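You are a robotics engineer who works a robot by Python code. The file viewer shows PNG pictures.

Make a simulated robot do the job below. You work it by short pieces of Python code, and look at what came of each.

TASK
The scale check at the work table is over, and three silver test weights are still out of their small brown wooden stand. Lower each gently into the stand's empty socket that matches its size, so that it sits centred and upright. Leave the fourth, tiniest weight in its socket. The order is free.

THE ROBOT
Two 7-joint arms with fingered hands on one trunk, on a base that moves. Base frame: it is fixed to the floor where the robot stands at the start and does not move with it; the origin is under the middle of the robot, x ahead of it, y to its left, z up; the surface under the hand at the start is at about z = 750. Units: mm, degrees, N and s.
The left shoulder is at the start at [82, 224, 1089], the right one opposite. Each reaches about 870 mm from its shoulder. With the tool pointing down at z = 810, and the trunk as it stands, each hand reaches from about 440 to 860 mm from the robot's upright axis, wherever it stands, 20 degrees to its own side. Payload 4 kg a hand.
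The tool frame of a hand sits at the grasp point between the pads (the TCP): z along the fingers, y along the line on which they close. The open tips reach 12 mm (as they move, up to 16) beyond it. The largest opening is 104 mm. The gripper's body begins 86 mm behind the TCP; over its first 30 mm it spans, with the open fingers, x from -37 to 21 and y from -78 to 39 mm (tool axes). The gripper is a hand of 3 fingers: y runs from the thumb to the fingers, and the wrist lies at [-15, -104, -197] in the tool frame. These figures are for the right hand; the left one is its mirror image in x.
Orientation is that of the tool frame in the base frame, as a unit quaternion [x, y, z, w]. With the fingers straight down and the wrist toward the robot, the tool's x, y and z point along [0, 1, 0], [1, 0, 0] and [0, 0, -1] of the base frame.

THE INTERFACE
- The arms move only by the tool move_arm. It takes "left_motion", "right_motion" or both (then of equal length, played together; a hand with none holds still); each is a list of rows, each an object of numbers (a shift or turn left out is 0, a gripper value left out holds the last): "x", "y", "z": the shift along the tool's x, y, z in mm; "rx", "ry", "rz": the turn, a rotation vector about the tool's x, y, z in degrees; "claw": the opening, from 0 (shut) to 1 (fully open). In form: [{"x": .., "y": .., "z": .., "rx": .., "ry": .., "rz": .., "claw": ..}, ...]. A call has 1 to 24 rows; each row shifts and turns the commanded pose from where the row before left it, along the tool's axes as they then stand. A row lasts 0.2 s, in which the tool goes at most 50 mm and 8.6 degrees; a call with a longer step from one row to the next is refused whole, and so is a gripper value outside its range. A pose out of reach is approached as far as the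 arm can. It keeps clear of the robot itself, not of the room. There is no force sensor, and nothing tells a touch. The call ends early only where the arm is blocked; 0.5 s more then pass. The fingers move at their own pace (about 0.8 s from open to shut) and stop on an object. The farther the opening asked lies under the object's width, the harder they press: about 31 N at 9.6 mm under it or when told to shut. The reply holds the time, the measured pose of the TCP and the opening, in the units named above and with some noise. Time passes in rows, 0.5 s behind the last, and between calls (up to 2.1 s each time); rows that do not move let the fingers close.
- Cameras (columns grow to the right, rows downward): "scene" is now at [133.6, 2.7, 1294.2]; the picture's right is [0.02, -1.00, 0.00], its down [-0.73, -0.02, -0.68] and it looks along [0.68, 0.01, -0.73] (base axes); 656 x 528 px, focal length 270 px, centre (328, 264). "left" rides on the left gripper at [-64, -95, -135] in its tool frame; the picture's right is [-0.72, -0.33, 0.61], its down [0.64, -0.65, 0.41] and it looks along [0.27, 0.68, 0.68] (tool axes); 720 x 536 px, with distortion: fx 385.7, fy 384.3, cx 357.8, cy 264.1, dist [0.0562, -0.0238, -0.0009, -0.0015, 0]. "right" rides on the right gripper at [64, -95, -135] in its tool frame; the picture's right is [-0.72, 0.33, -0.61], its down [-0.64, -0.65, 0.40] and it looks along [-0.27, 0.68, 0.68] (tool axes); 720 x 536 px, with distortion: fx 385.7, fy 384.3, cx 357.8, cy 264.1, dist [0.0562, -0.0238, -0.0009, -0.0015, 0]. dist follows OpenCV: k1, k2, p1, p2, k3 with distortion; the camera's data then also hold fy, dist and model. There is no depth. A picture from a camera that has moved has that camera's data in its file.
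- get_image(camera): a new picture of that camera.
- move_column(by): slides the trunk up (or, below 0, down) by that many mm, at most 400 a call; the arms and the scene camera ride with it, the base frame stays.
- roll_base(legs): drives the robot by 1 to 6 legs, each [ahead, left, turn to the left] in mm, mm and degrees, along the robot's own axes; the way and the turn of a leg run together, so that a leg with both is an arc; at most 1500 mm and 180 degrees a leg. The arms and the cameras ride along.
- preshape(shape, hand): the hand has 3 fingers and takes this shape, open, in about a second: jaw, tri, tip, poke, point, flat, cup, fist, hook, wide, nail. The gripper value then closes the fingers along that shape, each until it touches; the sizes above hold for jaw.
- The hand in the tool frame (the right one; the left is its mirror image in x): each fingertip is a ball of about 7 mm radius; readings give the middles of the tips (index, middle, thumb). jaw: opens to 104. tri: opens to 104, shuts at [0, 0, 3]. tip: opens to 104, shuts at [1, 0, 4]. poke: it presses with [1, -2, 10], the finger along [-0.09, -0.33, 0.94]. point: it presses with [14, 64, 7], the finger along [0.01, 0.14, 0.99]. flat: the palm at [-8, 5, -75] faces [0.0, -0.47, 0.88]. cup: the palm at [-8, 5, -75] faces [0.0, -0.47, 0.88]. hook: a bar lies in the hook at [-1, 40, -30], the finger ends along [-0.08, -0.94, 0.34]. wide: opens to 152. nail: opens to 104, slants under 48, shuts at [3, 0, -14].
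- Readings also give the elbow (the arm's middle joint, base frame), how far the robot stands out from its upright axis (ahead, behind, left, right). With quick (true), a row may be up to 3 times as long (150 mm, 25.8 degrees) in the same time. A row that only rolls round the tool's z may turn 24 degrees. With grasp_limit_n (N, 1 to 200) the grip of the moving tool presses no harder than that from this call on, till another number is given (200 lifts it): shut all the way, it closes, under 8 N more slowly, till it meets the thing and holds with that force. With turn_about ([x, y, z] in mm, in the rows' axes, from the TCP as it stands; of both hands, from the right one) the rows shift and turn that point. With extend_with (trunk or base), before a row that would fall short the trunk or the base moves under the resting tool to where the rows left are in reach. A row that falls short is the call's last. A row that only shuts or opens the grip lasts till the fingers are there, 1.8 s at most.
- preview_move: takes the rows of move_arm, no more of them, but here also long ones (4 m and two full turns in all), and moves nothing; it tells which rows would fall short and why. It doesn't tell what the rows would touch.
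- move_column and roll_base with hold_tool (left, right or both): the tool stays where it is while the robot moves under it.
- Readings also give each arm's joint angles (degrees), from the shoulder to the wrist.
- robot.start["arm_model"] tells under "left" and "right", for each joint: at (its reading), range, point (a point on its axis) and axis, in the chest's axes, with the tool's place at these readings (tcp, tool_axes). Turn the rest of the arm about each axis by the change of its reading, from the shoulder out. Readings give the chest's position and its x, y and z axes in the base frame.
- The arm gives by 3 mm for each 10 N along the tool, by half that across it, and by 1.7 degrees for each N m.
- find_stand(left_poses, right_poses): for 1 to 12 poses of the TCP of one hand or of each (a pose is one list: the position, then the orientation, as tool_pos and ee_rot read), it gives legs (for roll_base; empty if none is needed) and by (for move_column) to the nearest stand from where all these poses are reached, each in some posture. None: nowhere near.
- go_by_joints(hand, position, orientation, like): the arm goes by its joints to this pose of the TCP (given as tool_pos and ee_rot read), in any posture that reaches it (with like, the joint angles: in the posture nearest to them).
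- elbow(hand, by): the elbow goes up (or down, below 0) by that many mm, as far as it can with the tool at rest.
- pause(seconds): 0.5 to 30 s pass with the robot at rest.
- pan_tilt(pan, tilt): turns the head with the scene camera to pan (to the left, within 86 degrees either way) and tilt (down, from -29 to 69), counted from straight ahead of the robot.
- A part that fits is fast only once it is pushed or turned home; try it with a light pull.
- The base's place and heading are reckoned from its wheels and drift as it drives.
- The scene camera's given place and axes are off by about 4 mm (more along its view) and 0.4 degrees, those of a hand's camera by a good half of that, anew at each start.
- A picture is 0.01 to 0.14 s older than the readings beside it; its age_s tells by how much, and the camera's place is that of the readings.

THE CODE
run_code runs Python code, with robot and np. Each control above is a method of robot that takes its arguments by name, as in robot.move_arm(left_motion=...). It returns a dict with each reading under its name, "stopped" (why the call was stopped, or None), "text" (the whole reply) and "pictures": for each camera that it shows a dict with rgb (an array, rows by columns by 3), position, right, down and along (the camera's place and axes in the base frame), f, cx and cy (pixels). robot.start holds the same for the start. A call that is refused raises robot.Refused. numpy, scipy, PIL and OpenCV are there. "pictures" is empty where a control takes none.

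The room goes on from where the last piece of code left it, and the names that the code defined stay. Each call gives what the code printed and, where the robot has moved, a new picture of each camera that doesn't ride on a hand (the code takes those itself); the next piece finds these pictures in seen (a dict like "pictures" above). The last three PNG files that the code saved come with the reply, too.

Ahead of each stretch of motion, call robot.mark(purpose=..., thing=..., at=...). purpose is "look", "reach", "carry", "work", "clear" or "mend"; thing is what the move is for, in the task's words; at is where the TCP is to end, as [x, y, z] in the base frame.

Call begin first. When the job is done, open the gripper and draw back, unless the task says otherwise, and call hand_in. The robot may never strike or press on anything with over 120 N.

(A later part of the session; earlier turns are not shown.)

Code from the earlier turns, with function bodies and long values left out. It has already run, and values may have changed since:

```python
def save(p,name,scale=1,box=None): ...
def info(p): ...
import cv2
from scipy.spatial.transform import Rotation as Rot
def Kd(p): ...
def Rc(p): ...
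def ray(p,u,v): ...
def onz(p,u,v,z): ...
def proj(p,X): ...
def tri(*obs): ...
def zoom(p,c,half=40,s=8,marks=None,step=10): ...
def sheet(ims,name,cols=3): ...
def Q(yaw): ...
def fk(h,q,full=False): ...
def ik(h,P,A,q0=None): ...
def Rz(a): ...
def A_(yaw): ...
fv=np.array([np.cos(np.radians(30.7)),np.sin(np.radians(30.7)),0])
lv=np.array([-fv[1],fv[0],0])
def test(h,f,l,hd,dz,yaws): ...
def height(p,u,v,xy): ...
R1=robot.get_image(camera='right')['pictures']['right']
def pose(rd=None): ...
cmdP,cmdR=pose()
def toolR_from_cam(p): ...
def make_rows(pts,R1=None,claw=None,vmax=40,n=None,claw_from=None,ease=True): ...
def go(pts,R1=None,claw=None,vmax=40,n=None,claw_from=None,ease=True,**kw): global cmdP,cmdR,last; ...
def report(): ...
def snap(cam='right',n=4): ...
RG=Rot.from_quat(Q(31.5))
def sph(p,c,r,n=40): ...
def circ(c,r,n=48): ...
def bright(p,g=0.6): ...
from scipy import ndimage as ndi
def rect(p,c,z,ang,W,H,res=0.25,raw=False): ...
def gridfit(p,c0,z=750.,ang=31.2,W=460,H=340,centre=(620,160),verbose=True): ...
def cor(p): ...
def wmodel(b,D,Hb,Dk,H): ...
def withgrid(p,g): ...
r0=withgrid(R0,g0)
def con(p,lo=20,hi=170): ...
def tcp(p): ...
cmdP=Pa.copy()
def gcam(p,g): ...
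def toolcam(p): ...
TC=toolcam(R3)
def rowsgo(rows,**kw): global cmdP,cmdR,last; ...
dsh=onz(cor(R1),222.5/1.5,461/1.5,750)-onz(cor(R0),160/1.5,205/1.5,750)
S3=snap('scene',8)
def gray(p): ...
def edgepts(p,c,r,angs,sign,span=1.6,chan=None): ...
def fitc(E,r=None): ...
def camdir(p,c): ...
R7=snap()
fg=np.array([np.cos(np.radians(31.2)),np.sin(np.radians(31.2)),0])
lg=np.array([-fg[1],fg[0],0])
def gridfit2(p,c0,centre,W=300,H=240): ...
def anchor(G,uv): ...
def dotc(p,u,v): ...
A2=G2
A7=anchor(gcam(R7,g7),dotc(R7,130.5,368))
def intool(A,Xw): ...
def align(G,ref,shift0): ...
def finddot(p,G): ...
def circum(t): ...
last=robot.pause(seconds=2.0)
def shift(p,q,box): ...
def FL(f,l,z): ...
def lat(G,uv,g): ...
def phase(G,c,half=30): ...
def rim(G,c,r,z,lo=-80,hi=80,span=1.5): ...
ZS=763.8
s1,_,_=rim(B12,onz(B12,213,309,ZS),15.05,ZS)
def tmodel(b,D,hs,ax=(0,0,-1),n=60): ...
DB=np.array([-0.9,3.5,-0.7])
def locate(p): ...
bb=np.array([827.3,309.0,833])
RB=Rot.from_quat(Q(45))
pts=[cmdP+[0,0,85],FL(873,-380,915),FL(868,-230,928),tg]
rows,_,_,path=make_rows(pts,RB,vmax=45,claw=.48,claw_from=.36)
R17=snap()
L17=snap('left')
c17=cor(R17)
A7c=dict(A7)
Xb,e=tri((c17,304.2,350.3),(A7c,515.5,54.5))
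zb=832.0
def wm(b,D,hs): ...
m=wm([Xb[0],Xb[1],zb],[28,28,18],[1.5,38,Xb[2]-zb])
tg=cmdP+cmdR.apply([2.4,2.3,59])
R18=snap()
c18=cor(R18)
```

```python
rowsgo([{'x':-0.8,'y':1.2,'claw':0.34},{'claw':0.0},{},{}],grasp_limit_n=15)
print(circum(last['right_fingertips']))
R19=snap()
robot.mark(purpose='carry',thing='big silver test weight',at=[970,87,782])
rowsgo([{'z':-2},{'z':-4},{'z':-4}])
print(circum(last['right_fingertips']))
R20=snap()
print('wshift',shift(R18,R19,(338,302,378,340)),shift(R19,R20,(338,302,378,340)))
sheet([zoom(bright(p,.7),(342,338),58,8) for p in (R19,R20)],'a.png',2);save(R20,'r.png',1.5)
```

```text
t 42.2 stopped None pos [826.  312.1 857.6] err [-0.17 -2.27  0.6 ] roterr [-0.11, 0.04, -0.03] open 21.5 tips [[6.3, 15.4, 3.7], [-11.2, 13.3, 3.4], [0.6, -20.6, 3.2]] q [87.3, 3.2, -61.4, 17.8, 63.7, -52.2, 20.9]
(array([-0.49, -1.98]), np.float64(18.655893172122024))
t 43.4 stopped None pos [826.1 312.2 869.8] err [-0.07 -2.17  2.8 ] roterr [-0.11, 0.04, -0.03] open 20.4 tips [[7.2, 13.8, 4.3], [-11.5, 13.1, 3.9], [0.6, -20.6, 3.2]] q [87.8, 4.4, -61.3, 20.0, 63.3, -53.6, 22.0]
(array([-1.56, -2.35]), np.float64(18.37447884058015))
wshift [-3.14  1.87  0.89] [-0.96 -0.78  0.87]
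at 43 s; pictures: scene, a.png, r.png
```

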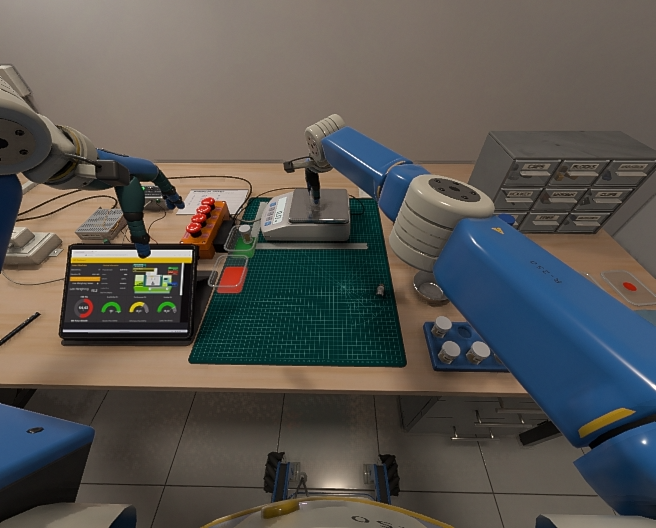

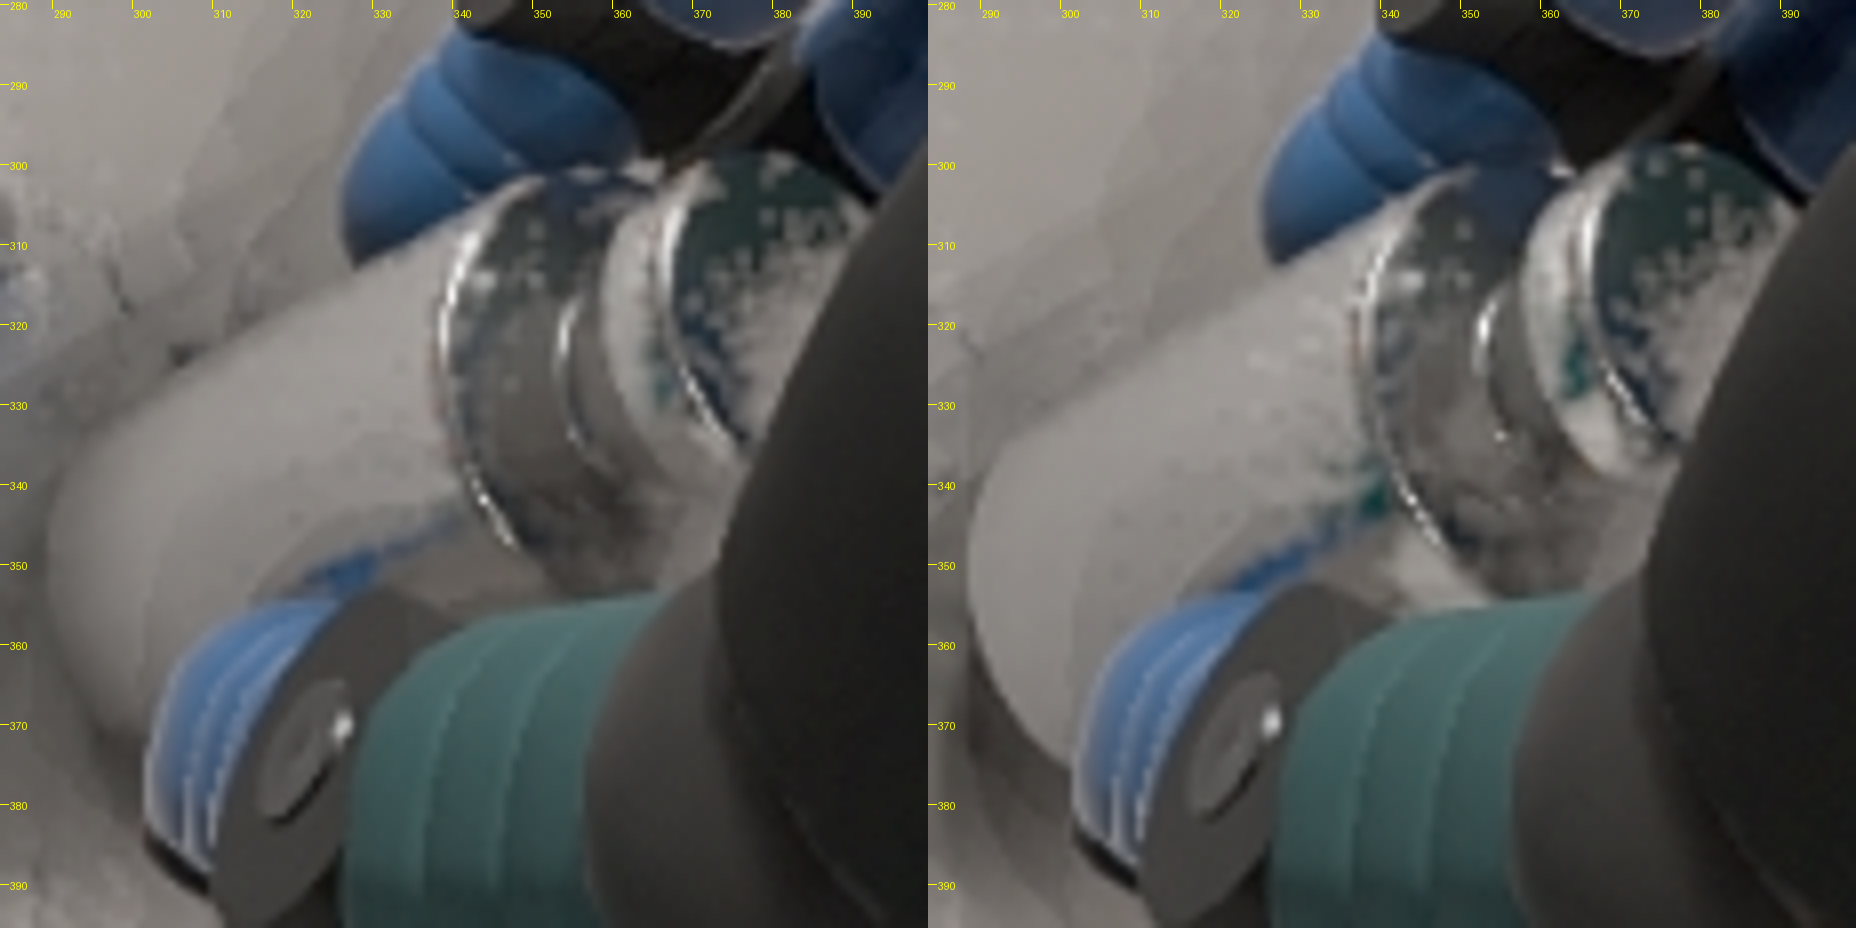

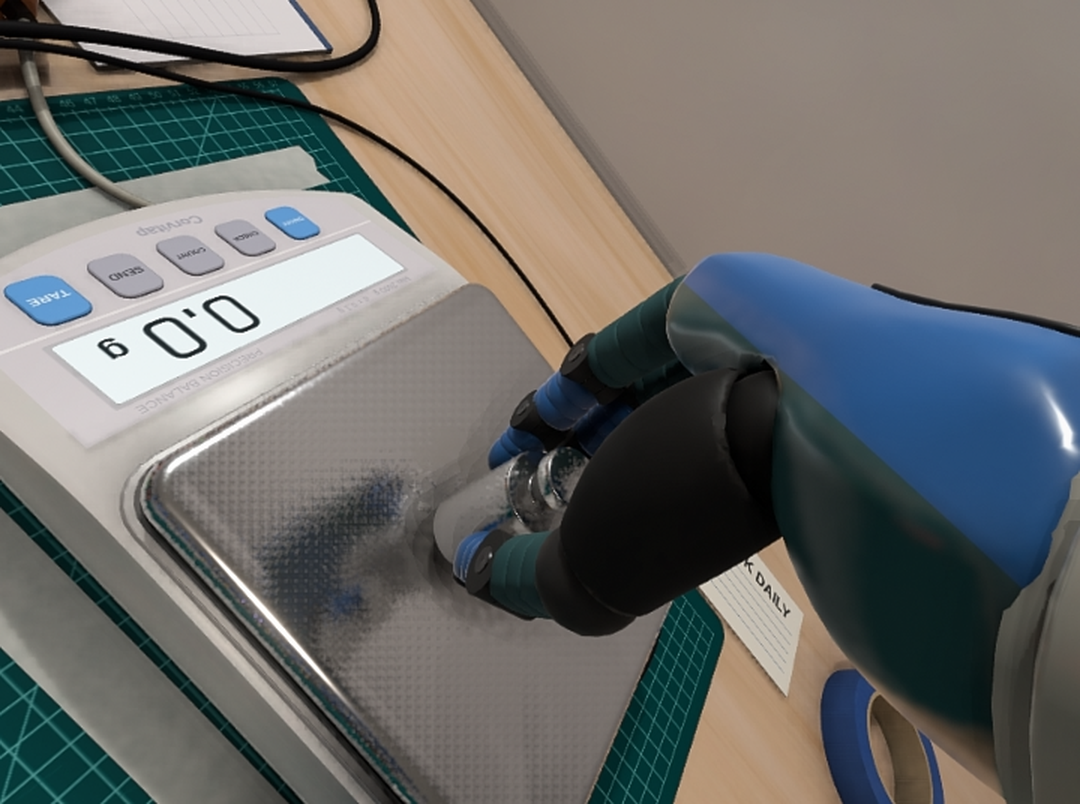

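```python
tg=np.r_[(s1-DB)[:2],816]-RG.apply([-3.0,0.5,0])
pts=[FL(868,-190,888),FL(872,-320,885),FL(877,-405,850),tg]
rows,_,_,path=make_rows(pts,RG,vmax=32);print(np.c_[path@fv,path@lv,path[:,2]].round())
print(robot.preview_move(right_motion=rows)['text'])
go(pts,RG,vmax=32);print(circum(last['right_fingertips']))
R21=snap();save(R21,'r.png',2);B21=locate(R21)
print('wshift',shift(R20,R21,(338,302,378,340)))
a=rim(B21,s1,15.05,ZS);print('s1 check',a[0]-s1,a[1:]);print('socket in tool',intool(B21,s1))
zoom(con(R21,5,170),(325,345),66,8,proj(B21,circ(s1,15.05))).save('a.png')
```

```text
[[ 870. -159.  871.]
 [ 869. -182.  881.]
 [ 869. -211.  886.]
 [ 870. -241.  887.]
 [ 871. -271.  886.]
 [ 872. -301.  883.]
 [ 873. -331.  878.]
 [ 874. -359.  869.]
 [ 876. -386.  856.]
 [ 877. -409.  837.]
 [ 878. -418.  821.]
 [ 878. -420.  816.]]
every row is in reach
right fingertips at the last pose, as now bent (base frame): [[978.0, 100.0, 813.0], [986.0, 84.0, 813.0], [953.0, 76.0, 814.0]]
t 47.1 stopped None pos [969.8  88.8 817.6] err [0.11 1.62 1.6 ] roterr [-0.0, 0.0, -0.07] open 18.5 tips [[7.4, 13.8, 3.1], [-10.8, 11.6, 4.0], [1.0, -20.8, 3.0]] q [70.3, 38.8, -62.9, 52.2, 60.3, -53.0, 32.3]
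(array([ 0.17, -2.75]), np.float64(18.064951749257872))
n 162 rms 0.04 height over mat 202.11 mat z 750.49 rot corr (f,l,z) [-0.24, 0.02, -0.01]
loc-cor [-0.51  1.98 -1.49]
wshift [0.14 0.74 0.59]
s1 check [0.03 0.03 0.  ] (np.float64(14.917144752650872), np.float64(0.10304024356367152))
socket in tool [-3.88 -0.44 52.78]
at 47 s; pictures: scene, r.png, a.png
```

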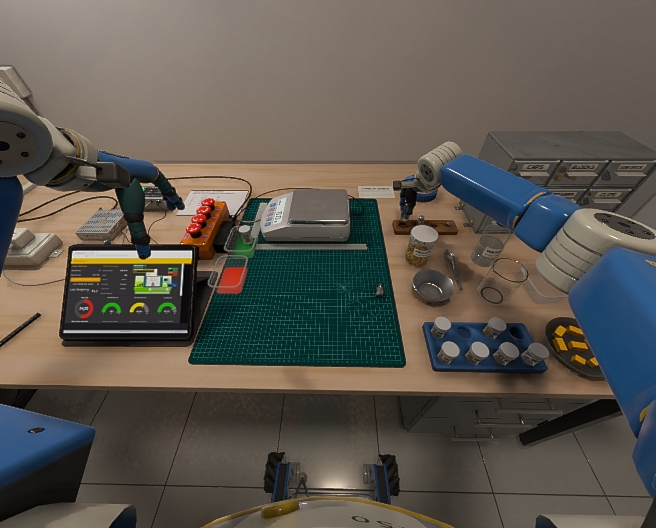

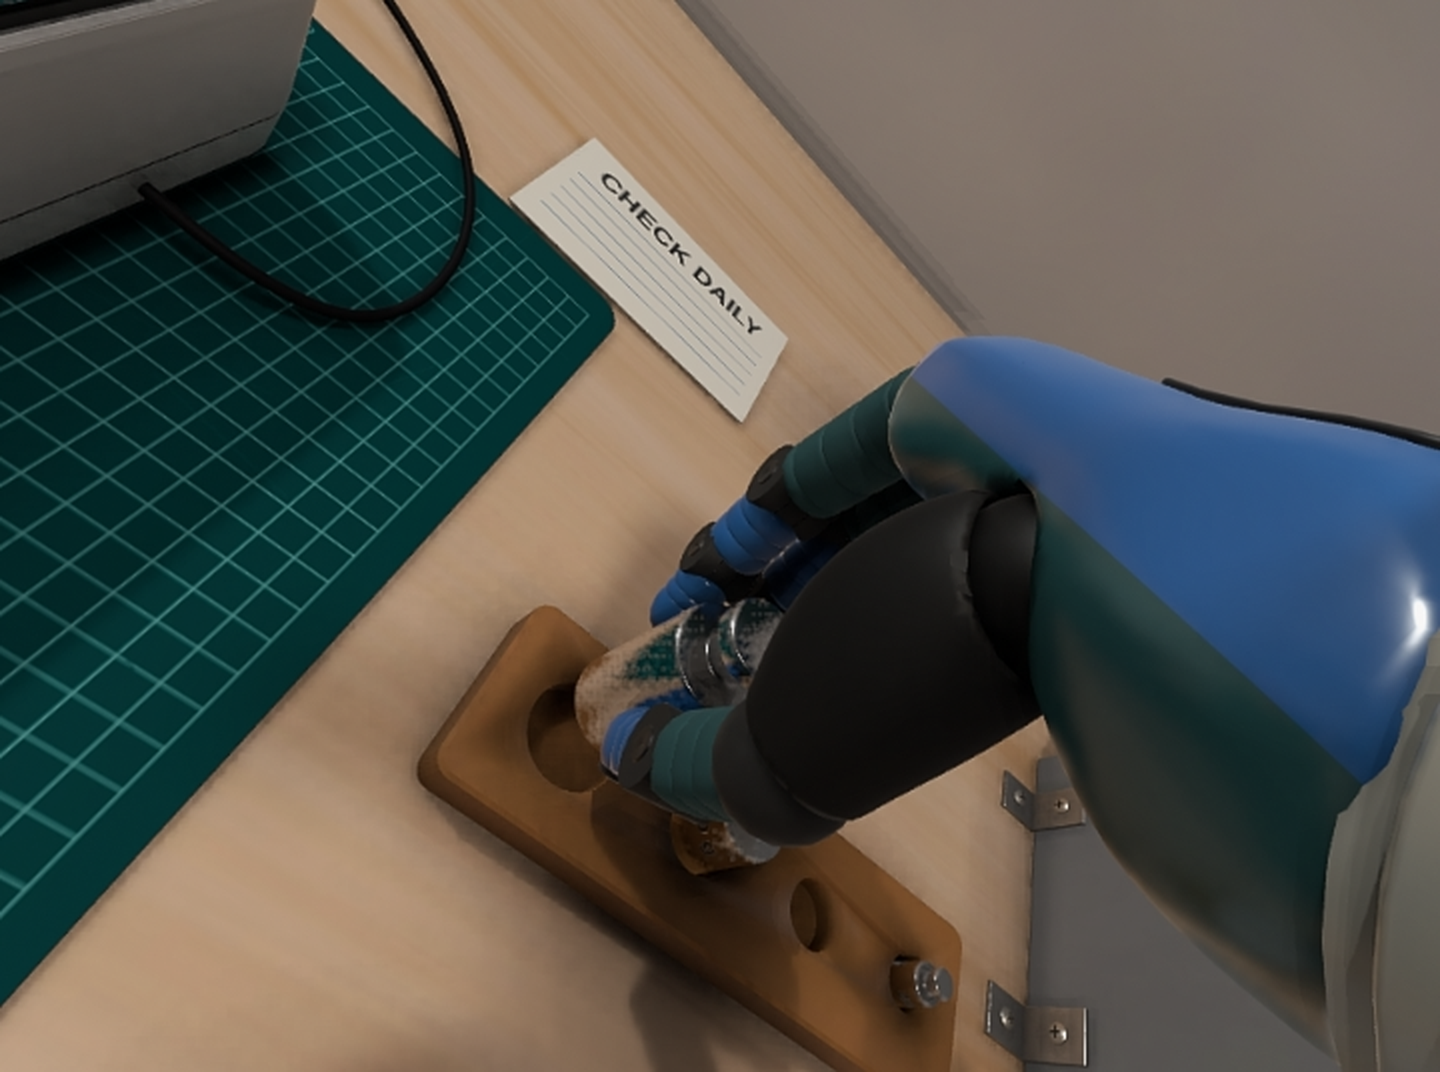

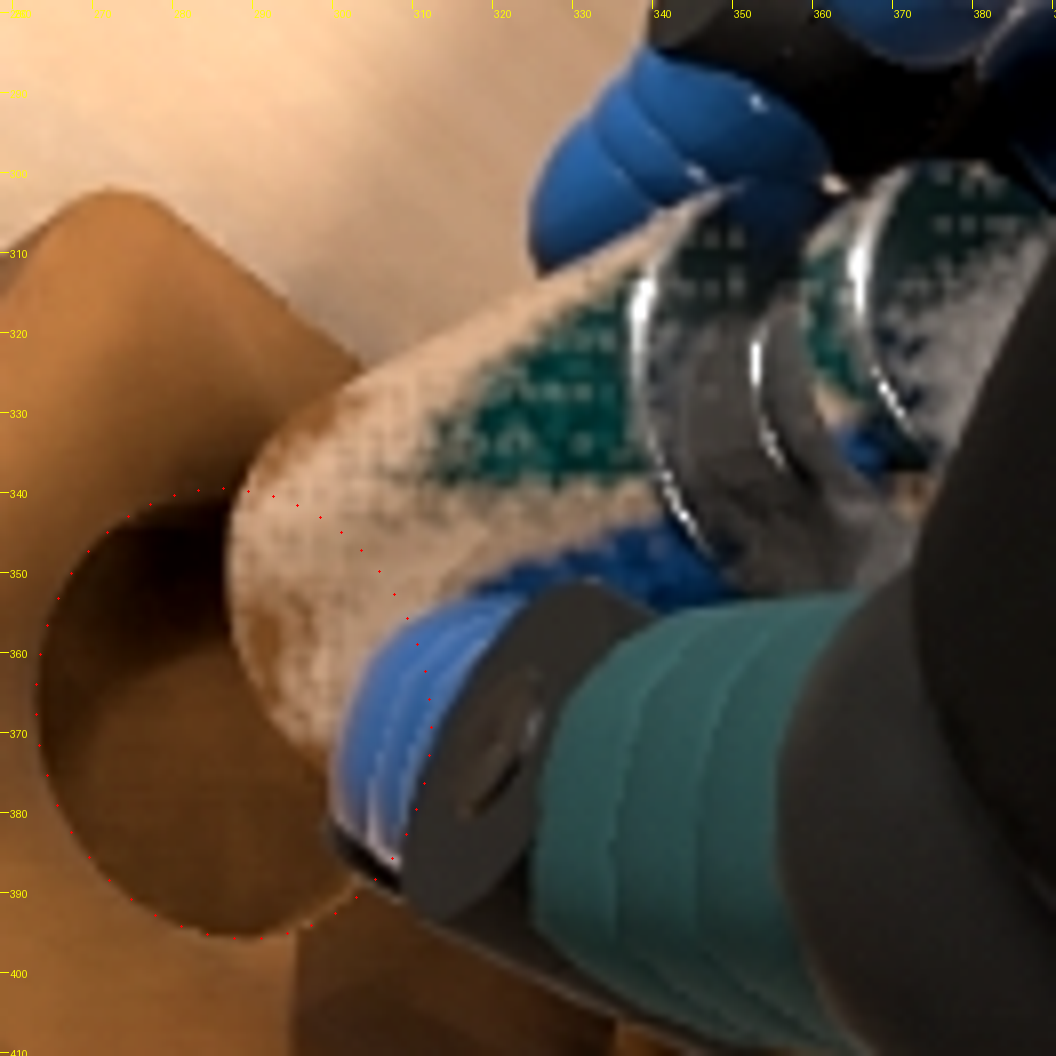

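```python
LAT0=phase(A2,[540,120],30)
def detect(G,centre,W,H,z=750.):
    res=0.25;im=rect(G,centre,z,31.2,W,H,res).astype(np.float32);g=im[...,1]
    mat=((im[...,1]>im[...,0]*1.25)&(im[...,1]>25)&(abs(im[...,2]-im[...,1])<0.14*im[...,1])).astype(np.float32)
    ok=ndi.uniform_filter(mat,41)>0.93;gh=g-ndi.uniform_filter(g,40)
    rv=ndi.gaussian_filter1d(ndi.uniform_filter1d(gh,40,axis=0),2,axis=1);rh=ndi.gaussian_filter1d(ndi.uniform_filter1d(gh,40,axis=1),2,axis=0)
    sc=np.maximum(rv,0)*np.maximum(rh,0);mx=(sc==ndi.maximum_filter(sc,25))&ok&(rv>1.5)&(rh>1.5);pts=[]
    for y,x in zip(*np.nonzero(mx)):
        if x<3 or y<3 or x>sc.shape[1]-4 or y>sc.shape[0]-4: continue
        a,b,c=rv[y,x-2],rv[y,x],rv[y,x+2];dx=(a-c)/(a-2*b+c);a,b,c=rh[y-2,x],rh[y,x],rh[y+2,x];dy=(a-c)/(a-2*b+c)
        if abs(dx)<2 and abs(dy)<2: pts.append((x+dx,y+dy))
    ab=(np.array(pts)-(np.array(sc.shape[::-1])-1)/2)*res
    return np.array([centre[0],centre[1],z])-ab[:,:1]*lg-ab[:,1:]*fg
DA=np.array([-2.2,3.0,-0.8])
def locA(p,W=480,H=480,verbose=True):
    G=cor(p);c0=G['position'].copy();G['position']=c0+DA
    centre=G['position'][:2]+np.array(G['along'])[:2]*170
    X=detect(G,centre,W,H);uv=proj(G,X);ab=np.c_[(X-LAT0)@fg,(X-LAT0)@lg]
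    off=np.angle(np.exp(2j*np.pi*ab/10).sum(0))*10/(2*np.pi)
    K,dd=Kd(p);cur=G;tol=1.8
    for it in range(4):
        if it: 
            X=np.array([onz(cur,u,v,750) for u,v in uv]);ab=np.c_[(X-LAT0)@fg,(X-LAT0)@lg];off=0
        idx=np.round((ab-off)/10);sel=np.abs(ab-off-10*idx).max(1)<tol;obj=LAT0+10*idx[:,:1]*fg+10*idx[:,1:]*lg
        r0_=cv2.Rodrigues(Rc(cur))[0];t0=(-Rc(cur)@np.array(cur['position'])).reshape(3,1)
        _,rvv,tv=cv2.solvePnP(obj[sel],uv[sel],K,dd,r0_.copy(),t0.copy(),True);Rm=cv2.Rodrigues(rvv)[0]
        cur=dict(G);cur['right'],cur['down'],cur['along']=Rm;cur['position']=(-Rm.T@tv).ravel();tol=[.9,.5,.35,.3][it]
    e=proj(cur,obj[sel])-uv[sel]
    if verbose:print('n',sel.sum(),'/',len(sel),'rms',e.std().round(2),'loc-cor',cur['position']-c0,'rot',np.degrees(Rot.from_matrix(Rm.T@Rc(G)).as_rotvec()))
    return cur
a1,a7,a17,a18,a19,a21=[locA(p) for p in (R1,R7,R17,R18,R19,R21)]
Xb,e=tri((a17,304.2,350.3),(a7,515.5,54.5));print(Xb,e)
print('top in tool 18',intool(a18,Xb),'19',intool(a19,Xb),'predicted shift',proj(a19,Xb)-proj(a18,Xb))
def basefit(G,c,r,sign=-1,lo=-70,hi=60):
    c=np.array(c,float)
    for sp in (2.0,1.0):
        a0=camdir(G,c);E=edgepts(G,c,r,a0+np.arange(lo,hi+1,4),sign,span=sp);xr,sd=fitc(E,r);c[:2]=xr[:2]
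    return c,round(sd,2),round(fitc(E)[0][2],2)
for z in (831.5,832.5,833.5,834.5):
    print(z,[ (basefit(G,[Xb[0],Xb[1],z],14)[0][:2]-Xb[:2]).round(2).tolist() for G in (a17,a18,a19)])
```

```text
n 685 / 721 rms 0.08 loc-cor [-2.31  2.64 -0.82] rot [-0.01  0.03 -0.02]
n 614 / 630 rms 0.1 loc-cor [-3.09  2.69 -1.02] rot [0.1  0.01 0.03]
n 99 / 107 rms 0.06 loc-cor [-2.05  1.83 -1.23] rot [ 0.12 -0.04  0.03]
n 96 / 104 rms 0.08 loc-cor [-1.33  1.77 -1.28] rot [ 0.05 -0.04 -0.03]
n 97 / 103 rms 0.07 loc-cor [-1.35  2.19  0.12] rot [ 0.1  -0.02 -0.05]
n 163 / 164 rms 0.05 loc-cor [-2.25  0.65 -1.56] rot [ 0.01 -0.07 -0.01]
[827.04 313.73 883.15] [0.4, 0.4]
top in tool 18 [ -2.93   1.92 -26.21] 19 [ -1.94   0.44 -26.49] predicted shift [[-2.28  1.04]]
831.5 [[0.87, -0.29], [0.65, -0.63], [0.3, -0.9]]
832.5 [[0.42, -0.37], [0.05, -0.78], [-0.28, -0.95]]
833.5 [[-0.02, -0.54], [-0.57, -0.92], [-0.9, -1.08]]
834.5 [[-0.47, -0.63], [-1.18, -1.03], [-1.52, -1.32]]
at 47 s; pictures: none, as the robot has not moved
```

```python
def tcam(p):
    # tool-frame camera, with z flipped up so that the world helpers apply: (x,-y,-z)
    q=dict(p);F=np.diag([1,-1,-1.]);q['right'],q['down'],q['along']=Rc(TC)@F;q['position']=F@TC['position'];return q
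def base_in_tool(p,guess,r,ze,**k):
    c,sd,rr=basefit(tcam(p),[guess[0],-guess[1],-ze],r,**k);return np.array([c[0],-c[1],ze]),sd,rr
for p in (R18,R19,R20,R21): print(base_in_tool(p,(-2,0),14,24.4,lo=-65,hi=35))
wbB=base_in_tool(R21,(-2,0),14,24.6,lo=-65,hi=35)[0];print(wbB,intool(B21,s1))
zoom(con(R21,5,170),(335,340),56,9,proj(TC,tmodel(wbB,[28,28,18],[0,36.5,50.7]))).save('a.png')
```

```text
(array([-3.29,  1.26, 24.4 ]), np.float64(0.28), np.float64(12.79))
(array([-2.33, -0.36, 24.4 ]), np.float64(0.36), np.float64(12.08))
(array([-2.04, -0.94, 24.4 ]), np.float64(0.26), np.float64(12.7))
(array([-1.14, -1.29, 24.4 ]), np.float64(0.25), np.float64(13.16))
[-1.2  -1.19 24.6 ] [-3.88 -0.44 52.78]
at 47 s; pictures: a.png
```

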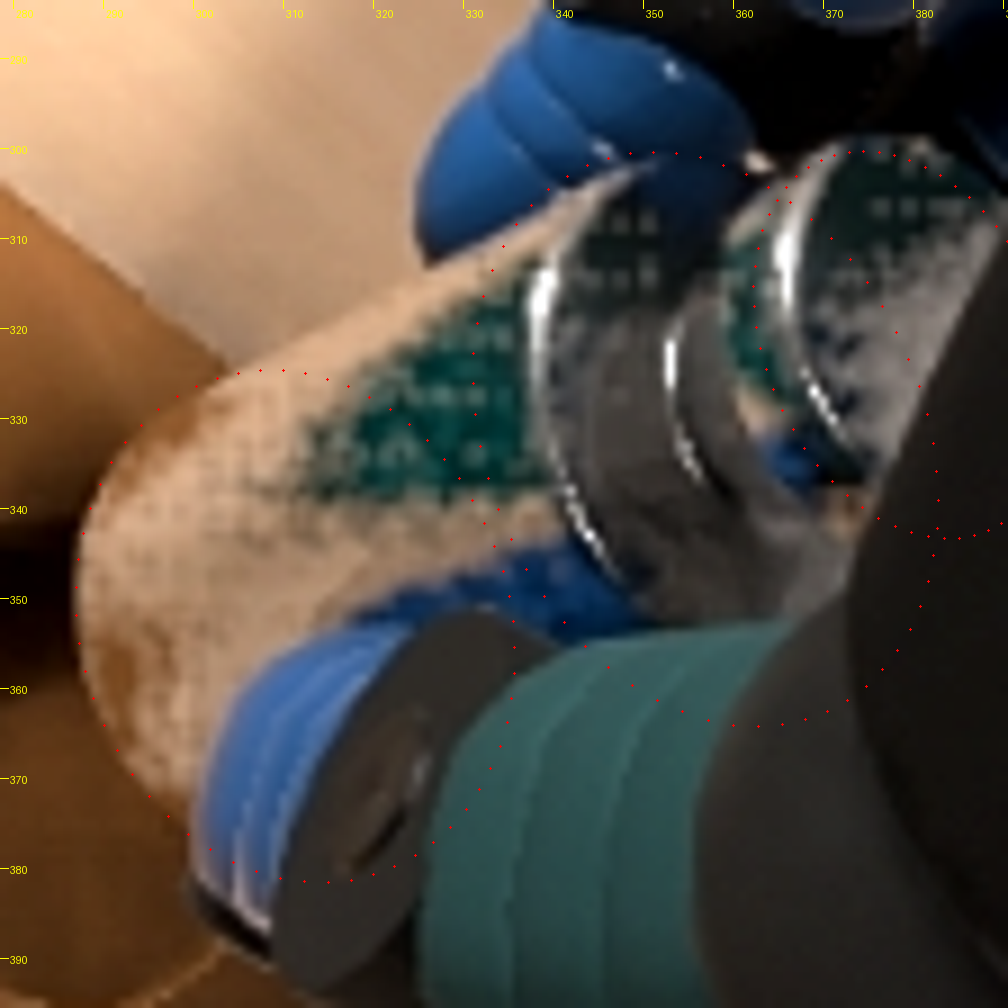

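```python
go([cmdP+cmdR.apply([-2.7,0.75,10]),cmdP+cmdR.apply([-2.7,0.75,24])],vmax=9)
R22=snap();B22=locate(R22)
wb2=base_in_tool(R22,wbB,14,24.6,lo=-60,hi=30);print(wb2)
print('socket minus weight',intool(B22,s1)-wbB-[0,0,1.2],'wshift',shift(R21,R22,(338,302,378,340)))
zoom(con(R22,5,150),(315,345),44,12,np.vstack([proj(TC,tmodel(wbB,[28],[0])),proj(B22,circ(s1,15.05))])).save('a.png')
```

```text
t 48.6 stopped None pos [971.9  84.8 793. ] err [ 0.16 -0.47  1.  ] roterr [-0.0, 0.0, -0.07] open 18.1 tips [[7.9, 13.8, 3.9], [-10.8, 11.6, 4.0], [1.0, -20.8, 3.0]] q [68.5, 37.5, -63.0, 50.2, 59.5, -50.6, 31.7]
n 159 rms 0.05 height over mat 178.38 mat z 749.82 rot corr (f,l,z) [-0.18, 0.05, -0.04]
loc-cor [-1.24  3.4  -0.82]
(array([-1.38, -1.02, 24.6 ]), np.float64(0.33), np.float64(13.17))
socket minus weight [0.72 0.9  3.29] wshift [ 0.78 -0.15  0.88]
at 49 s; pictures: scene, a.png
```

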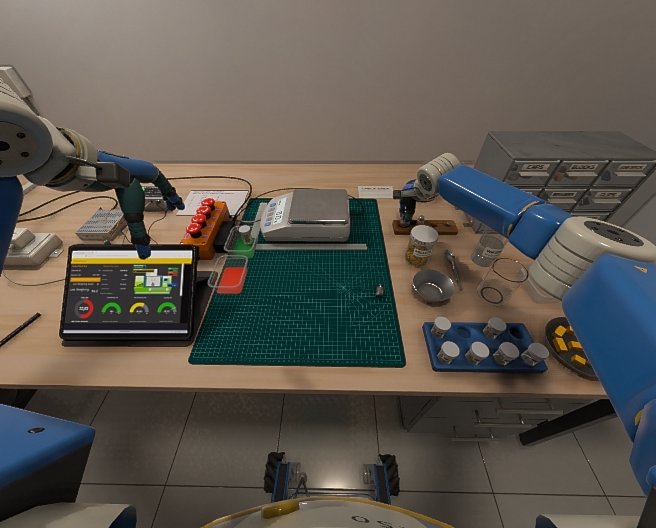

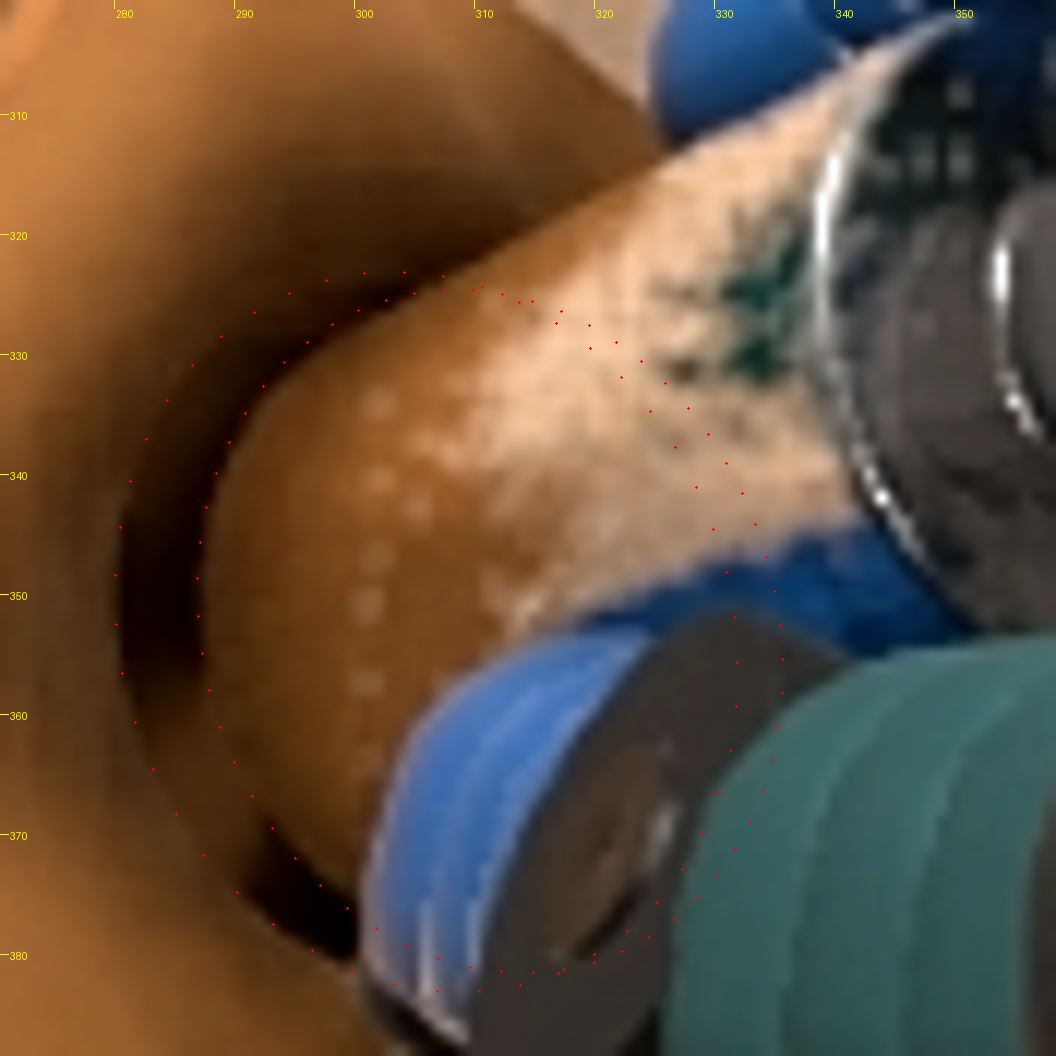

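```python
wbB=np.array([-1.35,-1.05,24.6])
rowsgo([{'x':0.75,'y':0.65,'z':1.0},{'z':1.2}])
R23=snap();B23=locate(R23)
print('socket minus weight',intool(B23,s1)-wbB-[0,0,1.2],'wshift',shift(R22,R23,(338,302,378,340)))
```

```text
t 49.3 stopped None pos [970.7  86.9 791.4] err [-1.21  0.65  1.6 ] roterr [-0.0, 0.0, -0.07] open 18.1 tips [[7.9, 13.8, 3.9], [-10.8, 11.6, 4.0], [1.0, -20.8, 3.0]] q [68.5, 37.2, -63.0, 49.7, 59.5, -50.4, 31.5]
n 159 rms 0.06 height over mat 177.08 mat z 749.72 rot corr (f,l,z) [-0.16, 0.06, -0.11]
loc-cor [-0.75  3.52 -0.72]
socket minus weight [0.4  0.14 1.98] wshift [-0.01  0.01  0.99]
at 49 s; pictures: scene
```

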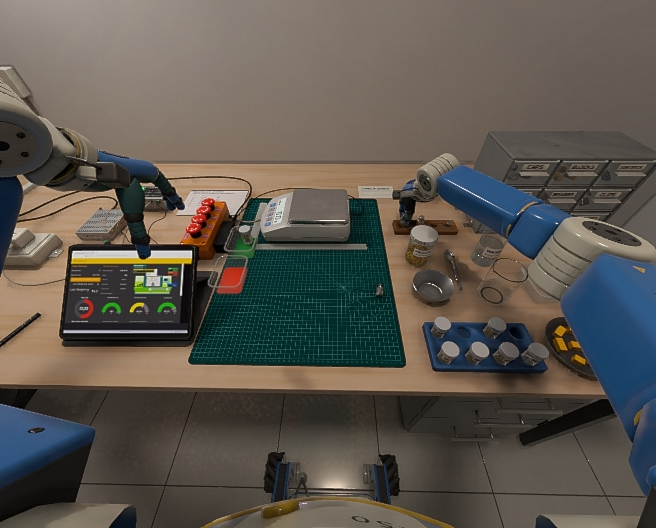

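```python
rowsgo([{'x':0.3,'z':1.5},{'z':2.2},{'z':2.5},{'z':2.3},{'z':1.5}])
R24=snap();B24=locate(R24)
print('socket minus weight',intool(B24,s1)-wbB-[0,0,1.2],'wshift',shift(R23,R24,(338,302,378,340)))
zoom(con(R24,5,150),(330,340),52,10,proj(B24,circ(s1,15.05))).save('a.png')
```

```text
t 50.7 stopped None pos [971.3  85.7 782. ] err [-0.45 -0.81  2.2 ] roterr [-0.0, 0.0, -0.07] open 18.0 tips [[7.9, 13.8, 3.9], [-11.7, 12.8, 3.7], [0.1, -20.0, 3.1]] q [67.9, 36.3, -63.0, 48.2, 59.2, -49.3, 31.0]
n 148 rms 0.06 height over mat 166.57 mat z 750.13 rot corr (f,l,z) [-0.08, -0.04, -0.12]
loc-cor [-0.46  2.86 -1.13]
socket minus weight [ 0.35 -0.48 -8.49] wshift [0.78 0.11 0.91]
at 51 s; pictures: scene, a.png
```

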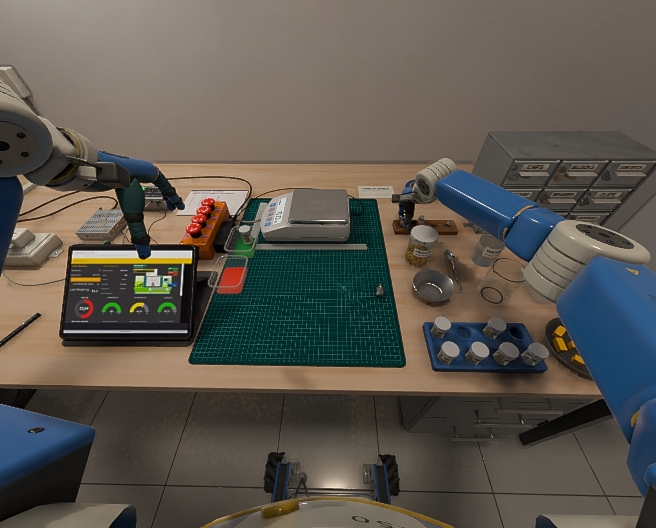

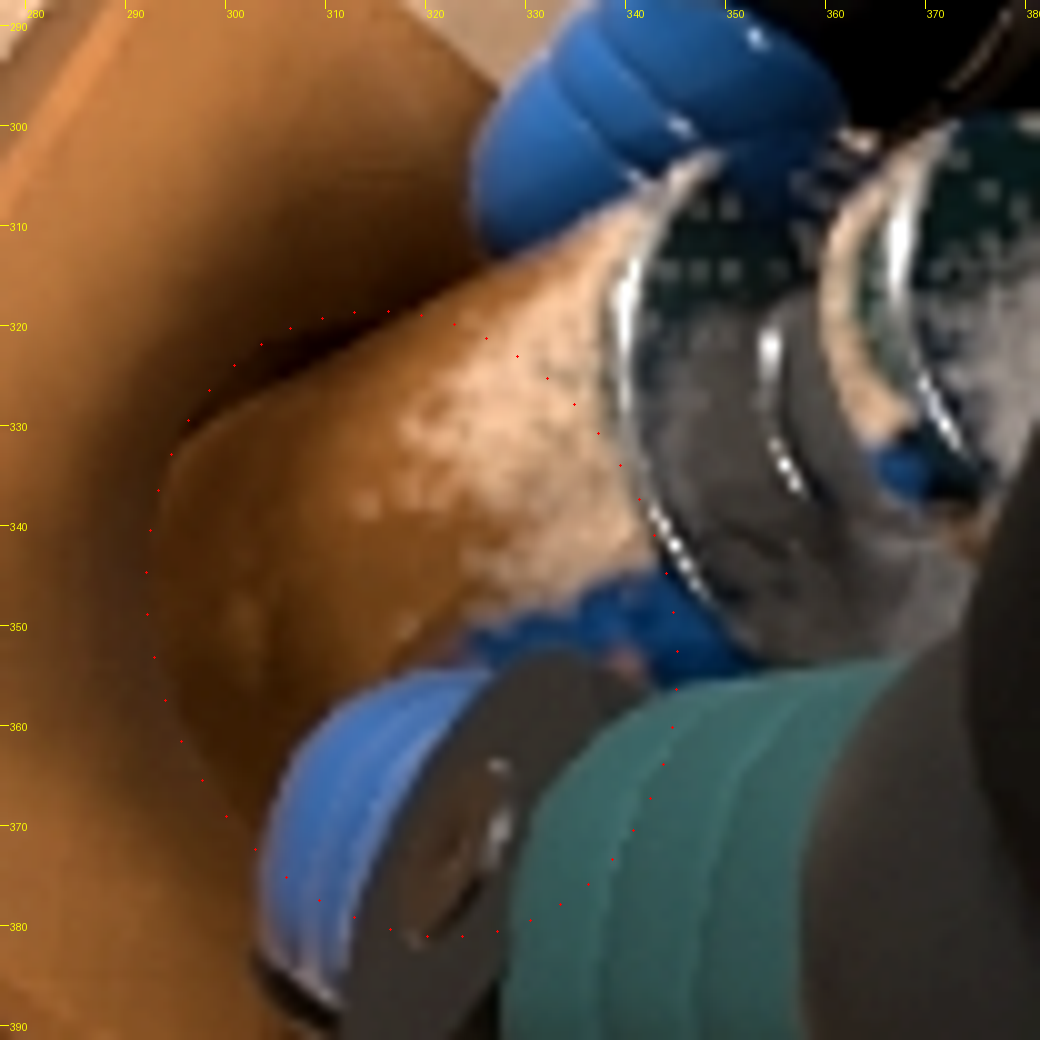

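```python
rowsgo([{'z':0.9},{'z':0.7}])
R25=snap();B25=locate(R25)
print('socket minus weight',intool(B25,s1)-wbB-[0,0,1.2],'wshift',shift(R24,R25,(338,302,378,340)))
dep=-(intool(B25,s1)-wbB-[0,0,1.2])[2]
if dep>8.7:
    robot.mark(purpose='clear',thing='big silver test weight',at=[float(cmdP[0]),float(cmdP[1]),850])
    rowsgo([{'claw':0.25},{'claw':0.33},{'claw':0.42}])
    R26=snap();print('wshift',shift(R25,R26,(338,302,378,340)));B26=locate(R26)
    zoom(con(R26,5,150),(335,340),56,9,proj(B26,np.vstack([circ(s1,15.05),wm(s1-[0,0,9.5],[28,18],[38,52])]))).save('a.png')
S4=snap('scene',8)
sheet([zoom(bright(S3),(380,290),20,20),zoom(bright(S4),(380,290),20,20)],'b.png',2)
```

```text
t 51.6 stopped None pos [971.   85.5 781.7] err [-0.75 -1.01  3.5 ] roterr [-0.06, -0.1, -0.07] open 18.0 tips [[7.7, 14.3, 3.0], [-11.7, 12.8, 3.7], [0.1, -20.0, 3.1]] q [67.9, 36.2, -63.0, 48.1, 59.1, -49.2, 31.0]
n 148 rms 0.05 height over mat 166.13 mat z 750.07 rot corr (f,l,z) [-0.1, -0.04, -0.12]
loc-cor [-0.56  2.86 -1.07]
socket minus weight [ 0.43 -0.16 -8.79] wshift [-0.53  0.03  0.87]
t 54.2 stopped None pos [971.5  85.5 778.5] err [-0.25 -1.01  0.3 ] roterr [-0.0, 0.0, -0.07] open 43.7 tips [[6.9, 29.1, 3.9], [-11.0, 29.1, 4.6], [0.7, -28.7, 3.2]] q [68.5, 36.7, -65.2, 48.3, 60.8, -48.3, 31.6]
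wshift [ 1.85 -2.95  0.84]
n 147 rms 0.05 height over mat 164.08 mat z 750.32 rot corr (f,l,z) [-0.12, -0.01, -0.01]
loc-cor [-1.    2.61 -1.32]
at 54 s; pictures: scene, a.png, b.png
```

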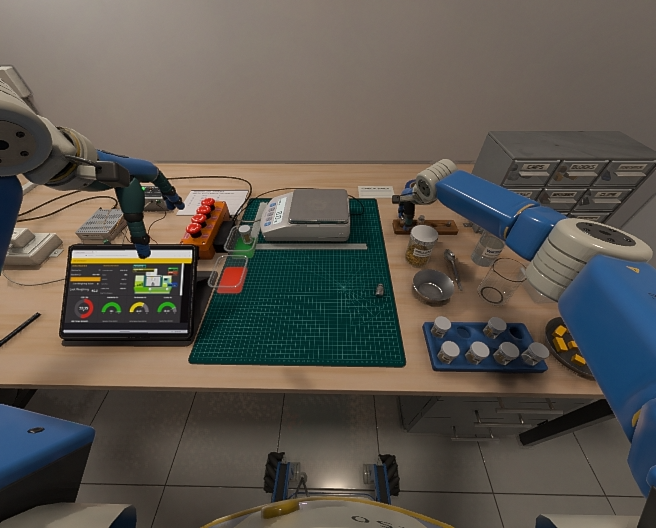

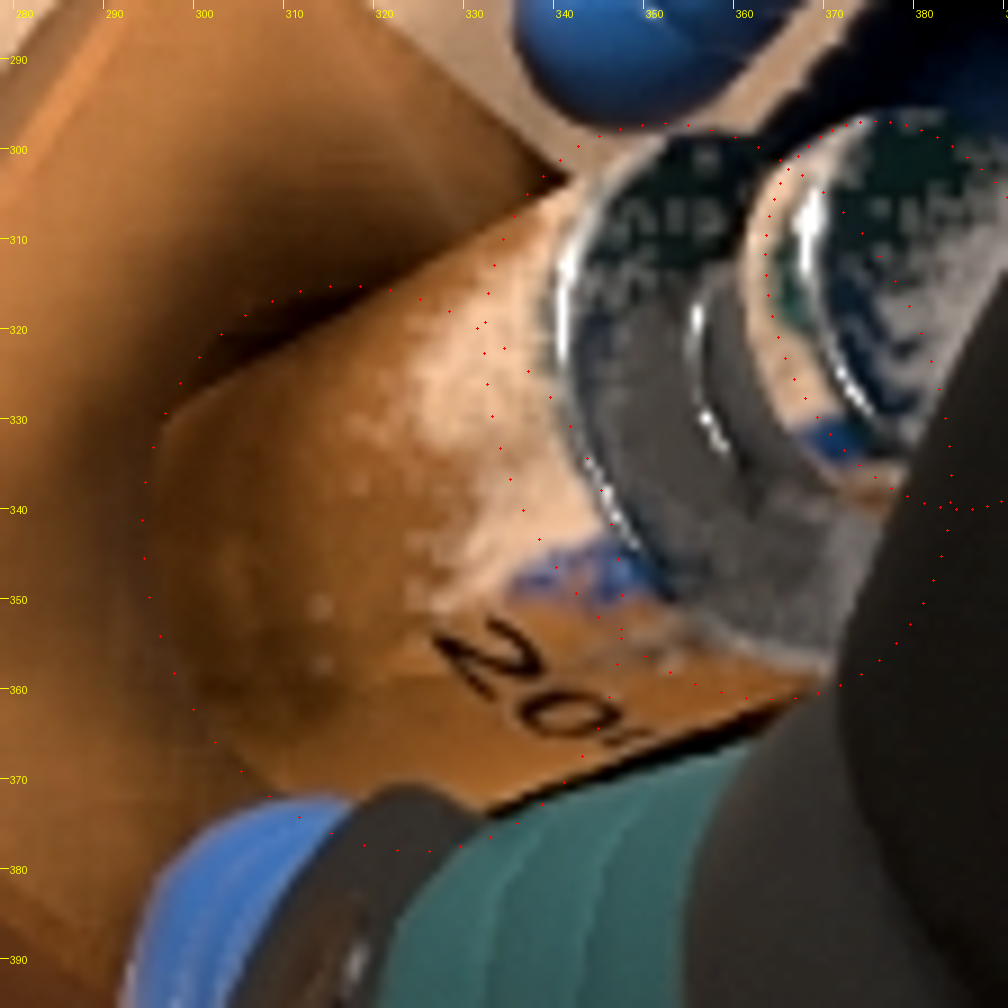

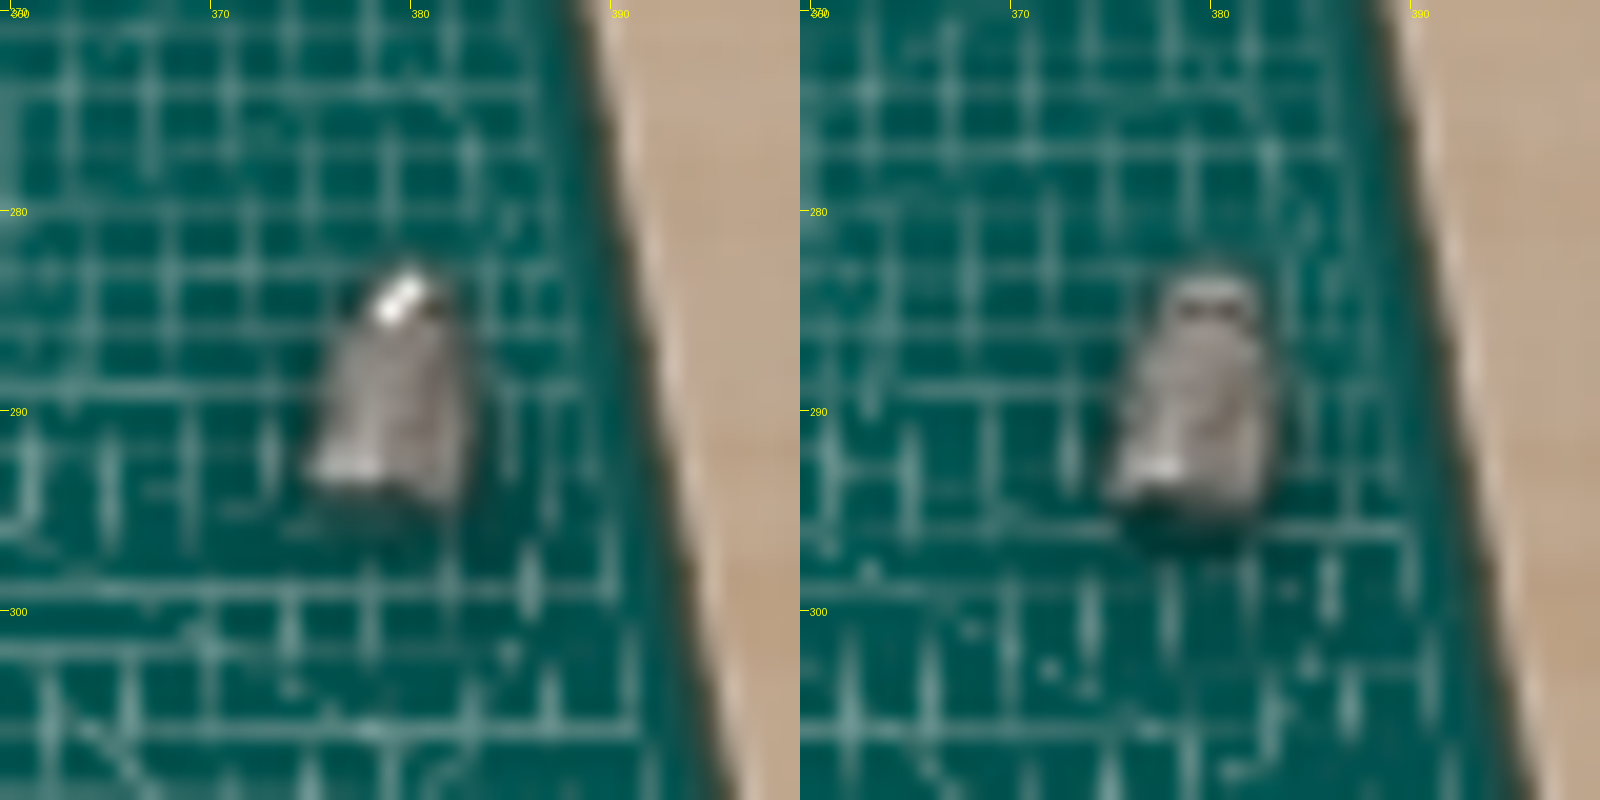

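```python
def lmodel(base,yaw,zc=759.3):
    a=np.array([np.cos(np.radians(yaw)),np.sin(np.radians(yaw)),0]);return tmodel([base[0],base[1],zc],[18,18,11.5,11.5],[0.5,23,29.5,32.5],a,40)
b0=onz(a7,481.8,443,759.3);k0=onz(a7,491.5,411,759.3);print(b0,k0,np.linalg.norm(k0-b0),np.degrees(np.arctan2(*(k0-b0)[1::-1])))
yw=np.degrees(np.arctan2(*(k0-b0)[1::-1]))
print('scene dir',onz(S4,378.6,295,759),onz(S4,380.2,285,759))
zoom(bright(R7),(486,428),32,16,proj(a7,lmodel(b0,yw))).save('a.png')
print('jar',height(cor(R1),590/1.5,470/1.5,(880,2)),onz(cor(R1),527/1.5,512/1.5,748))
print('jar from R0',onz(r0,435/1.5,208/1.5,748)+dsh,height(r0,319.5,98,onz(r0,435/1.5,208/1.5,748)[:2]))
```

```text
[686.8   37.89 759.3 ] [717.52  47.72 759.3 ] 32.253578214565664 17.760802164527707
scene dir [698.96  37.59 759.  ] [729.77  47.77 759.  ]
jar [880.64  17.92 831.14] [878.1    8.11 748.  ]
jar from R0 [881.82   5.32 748.  ] [883.93  -1.15 831.43]
at 54 s; pictures: a.png
```

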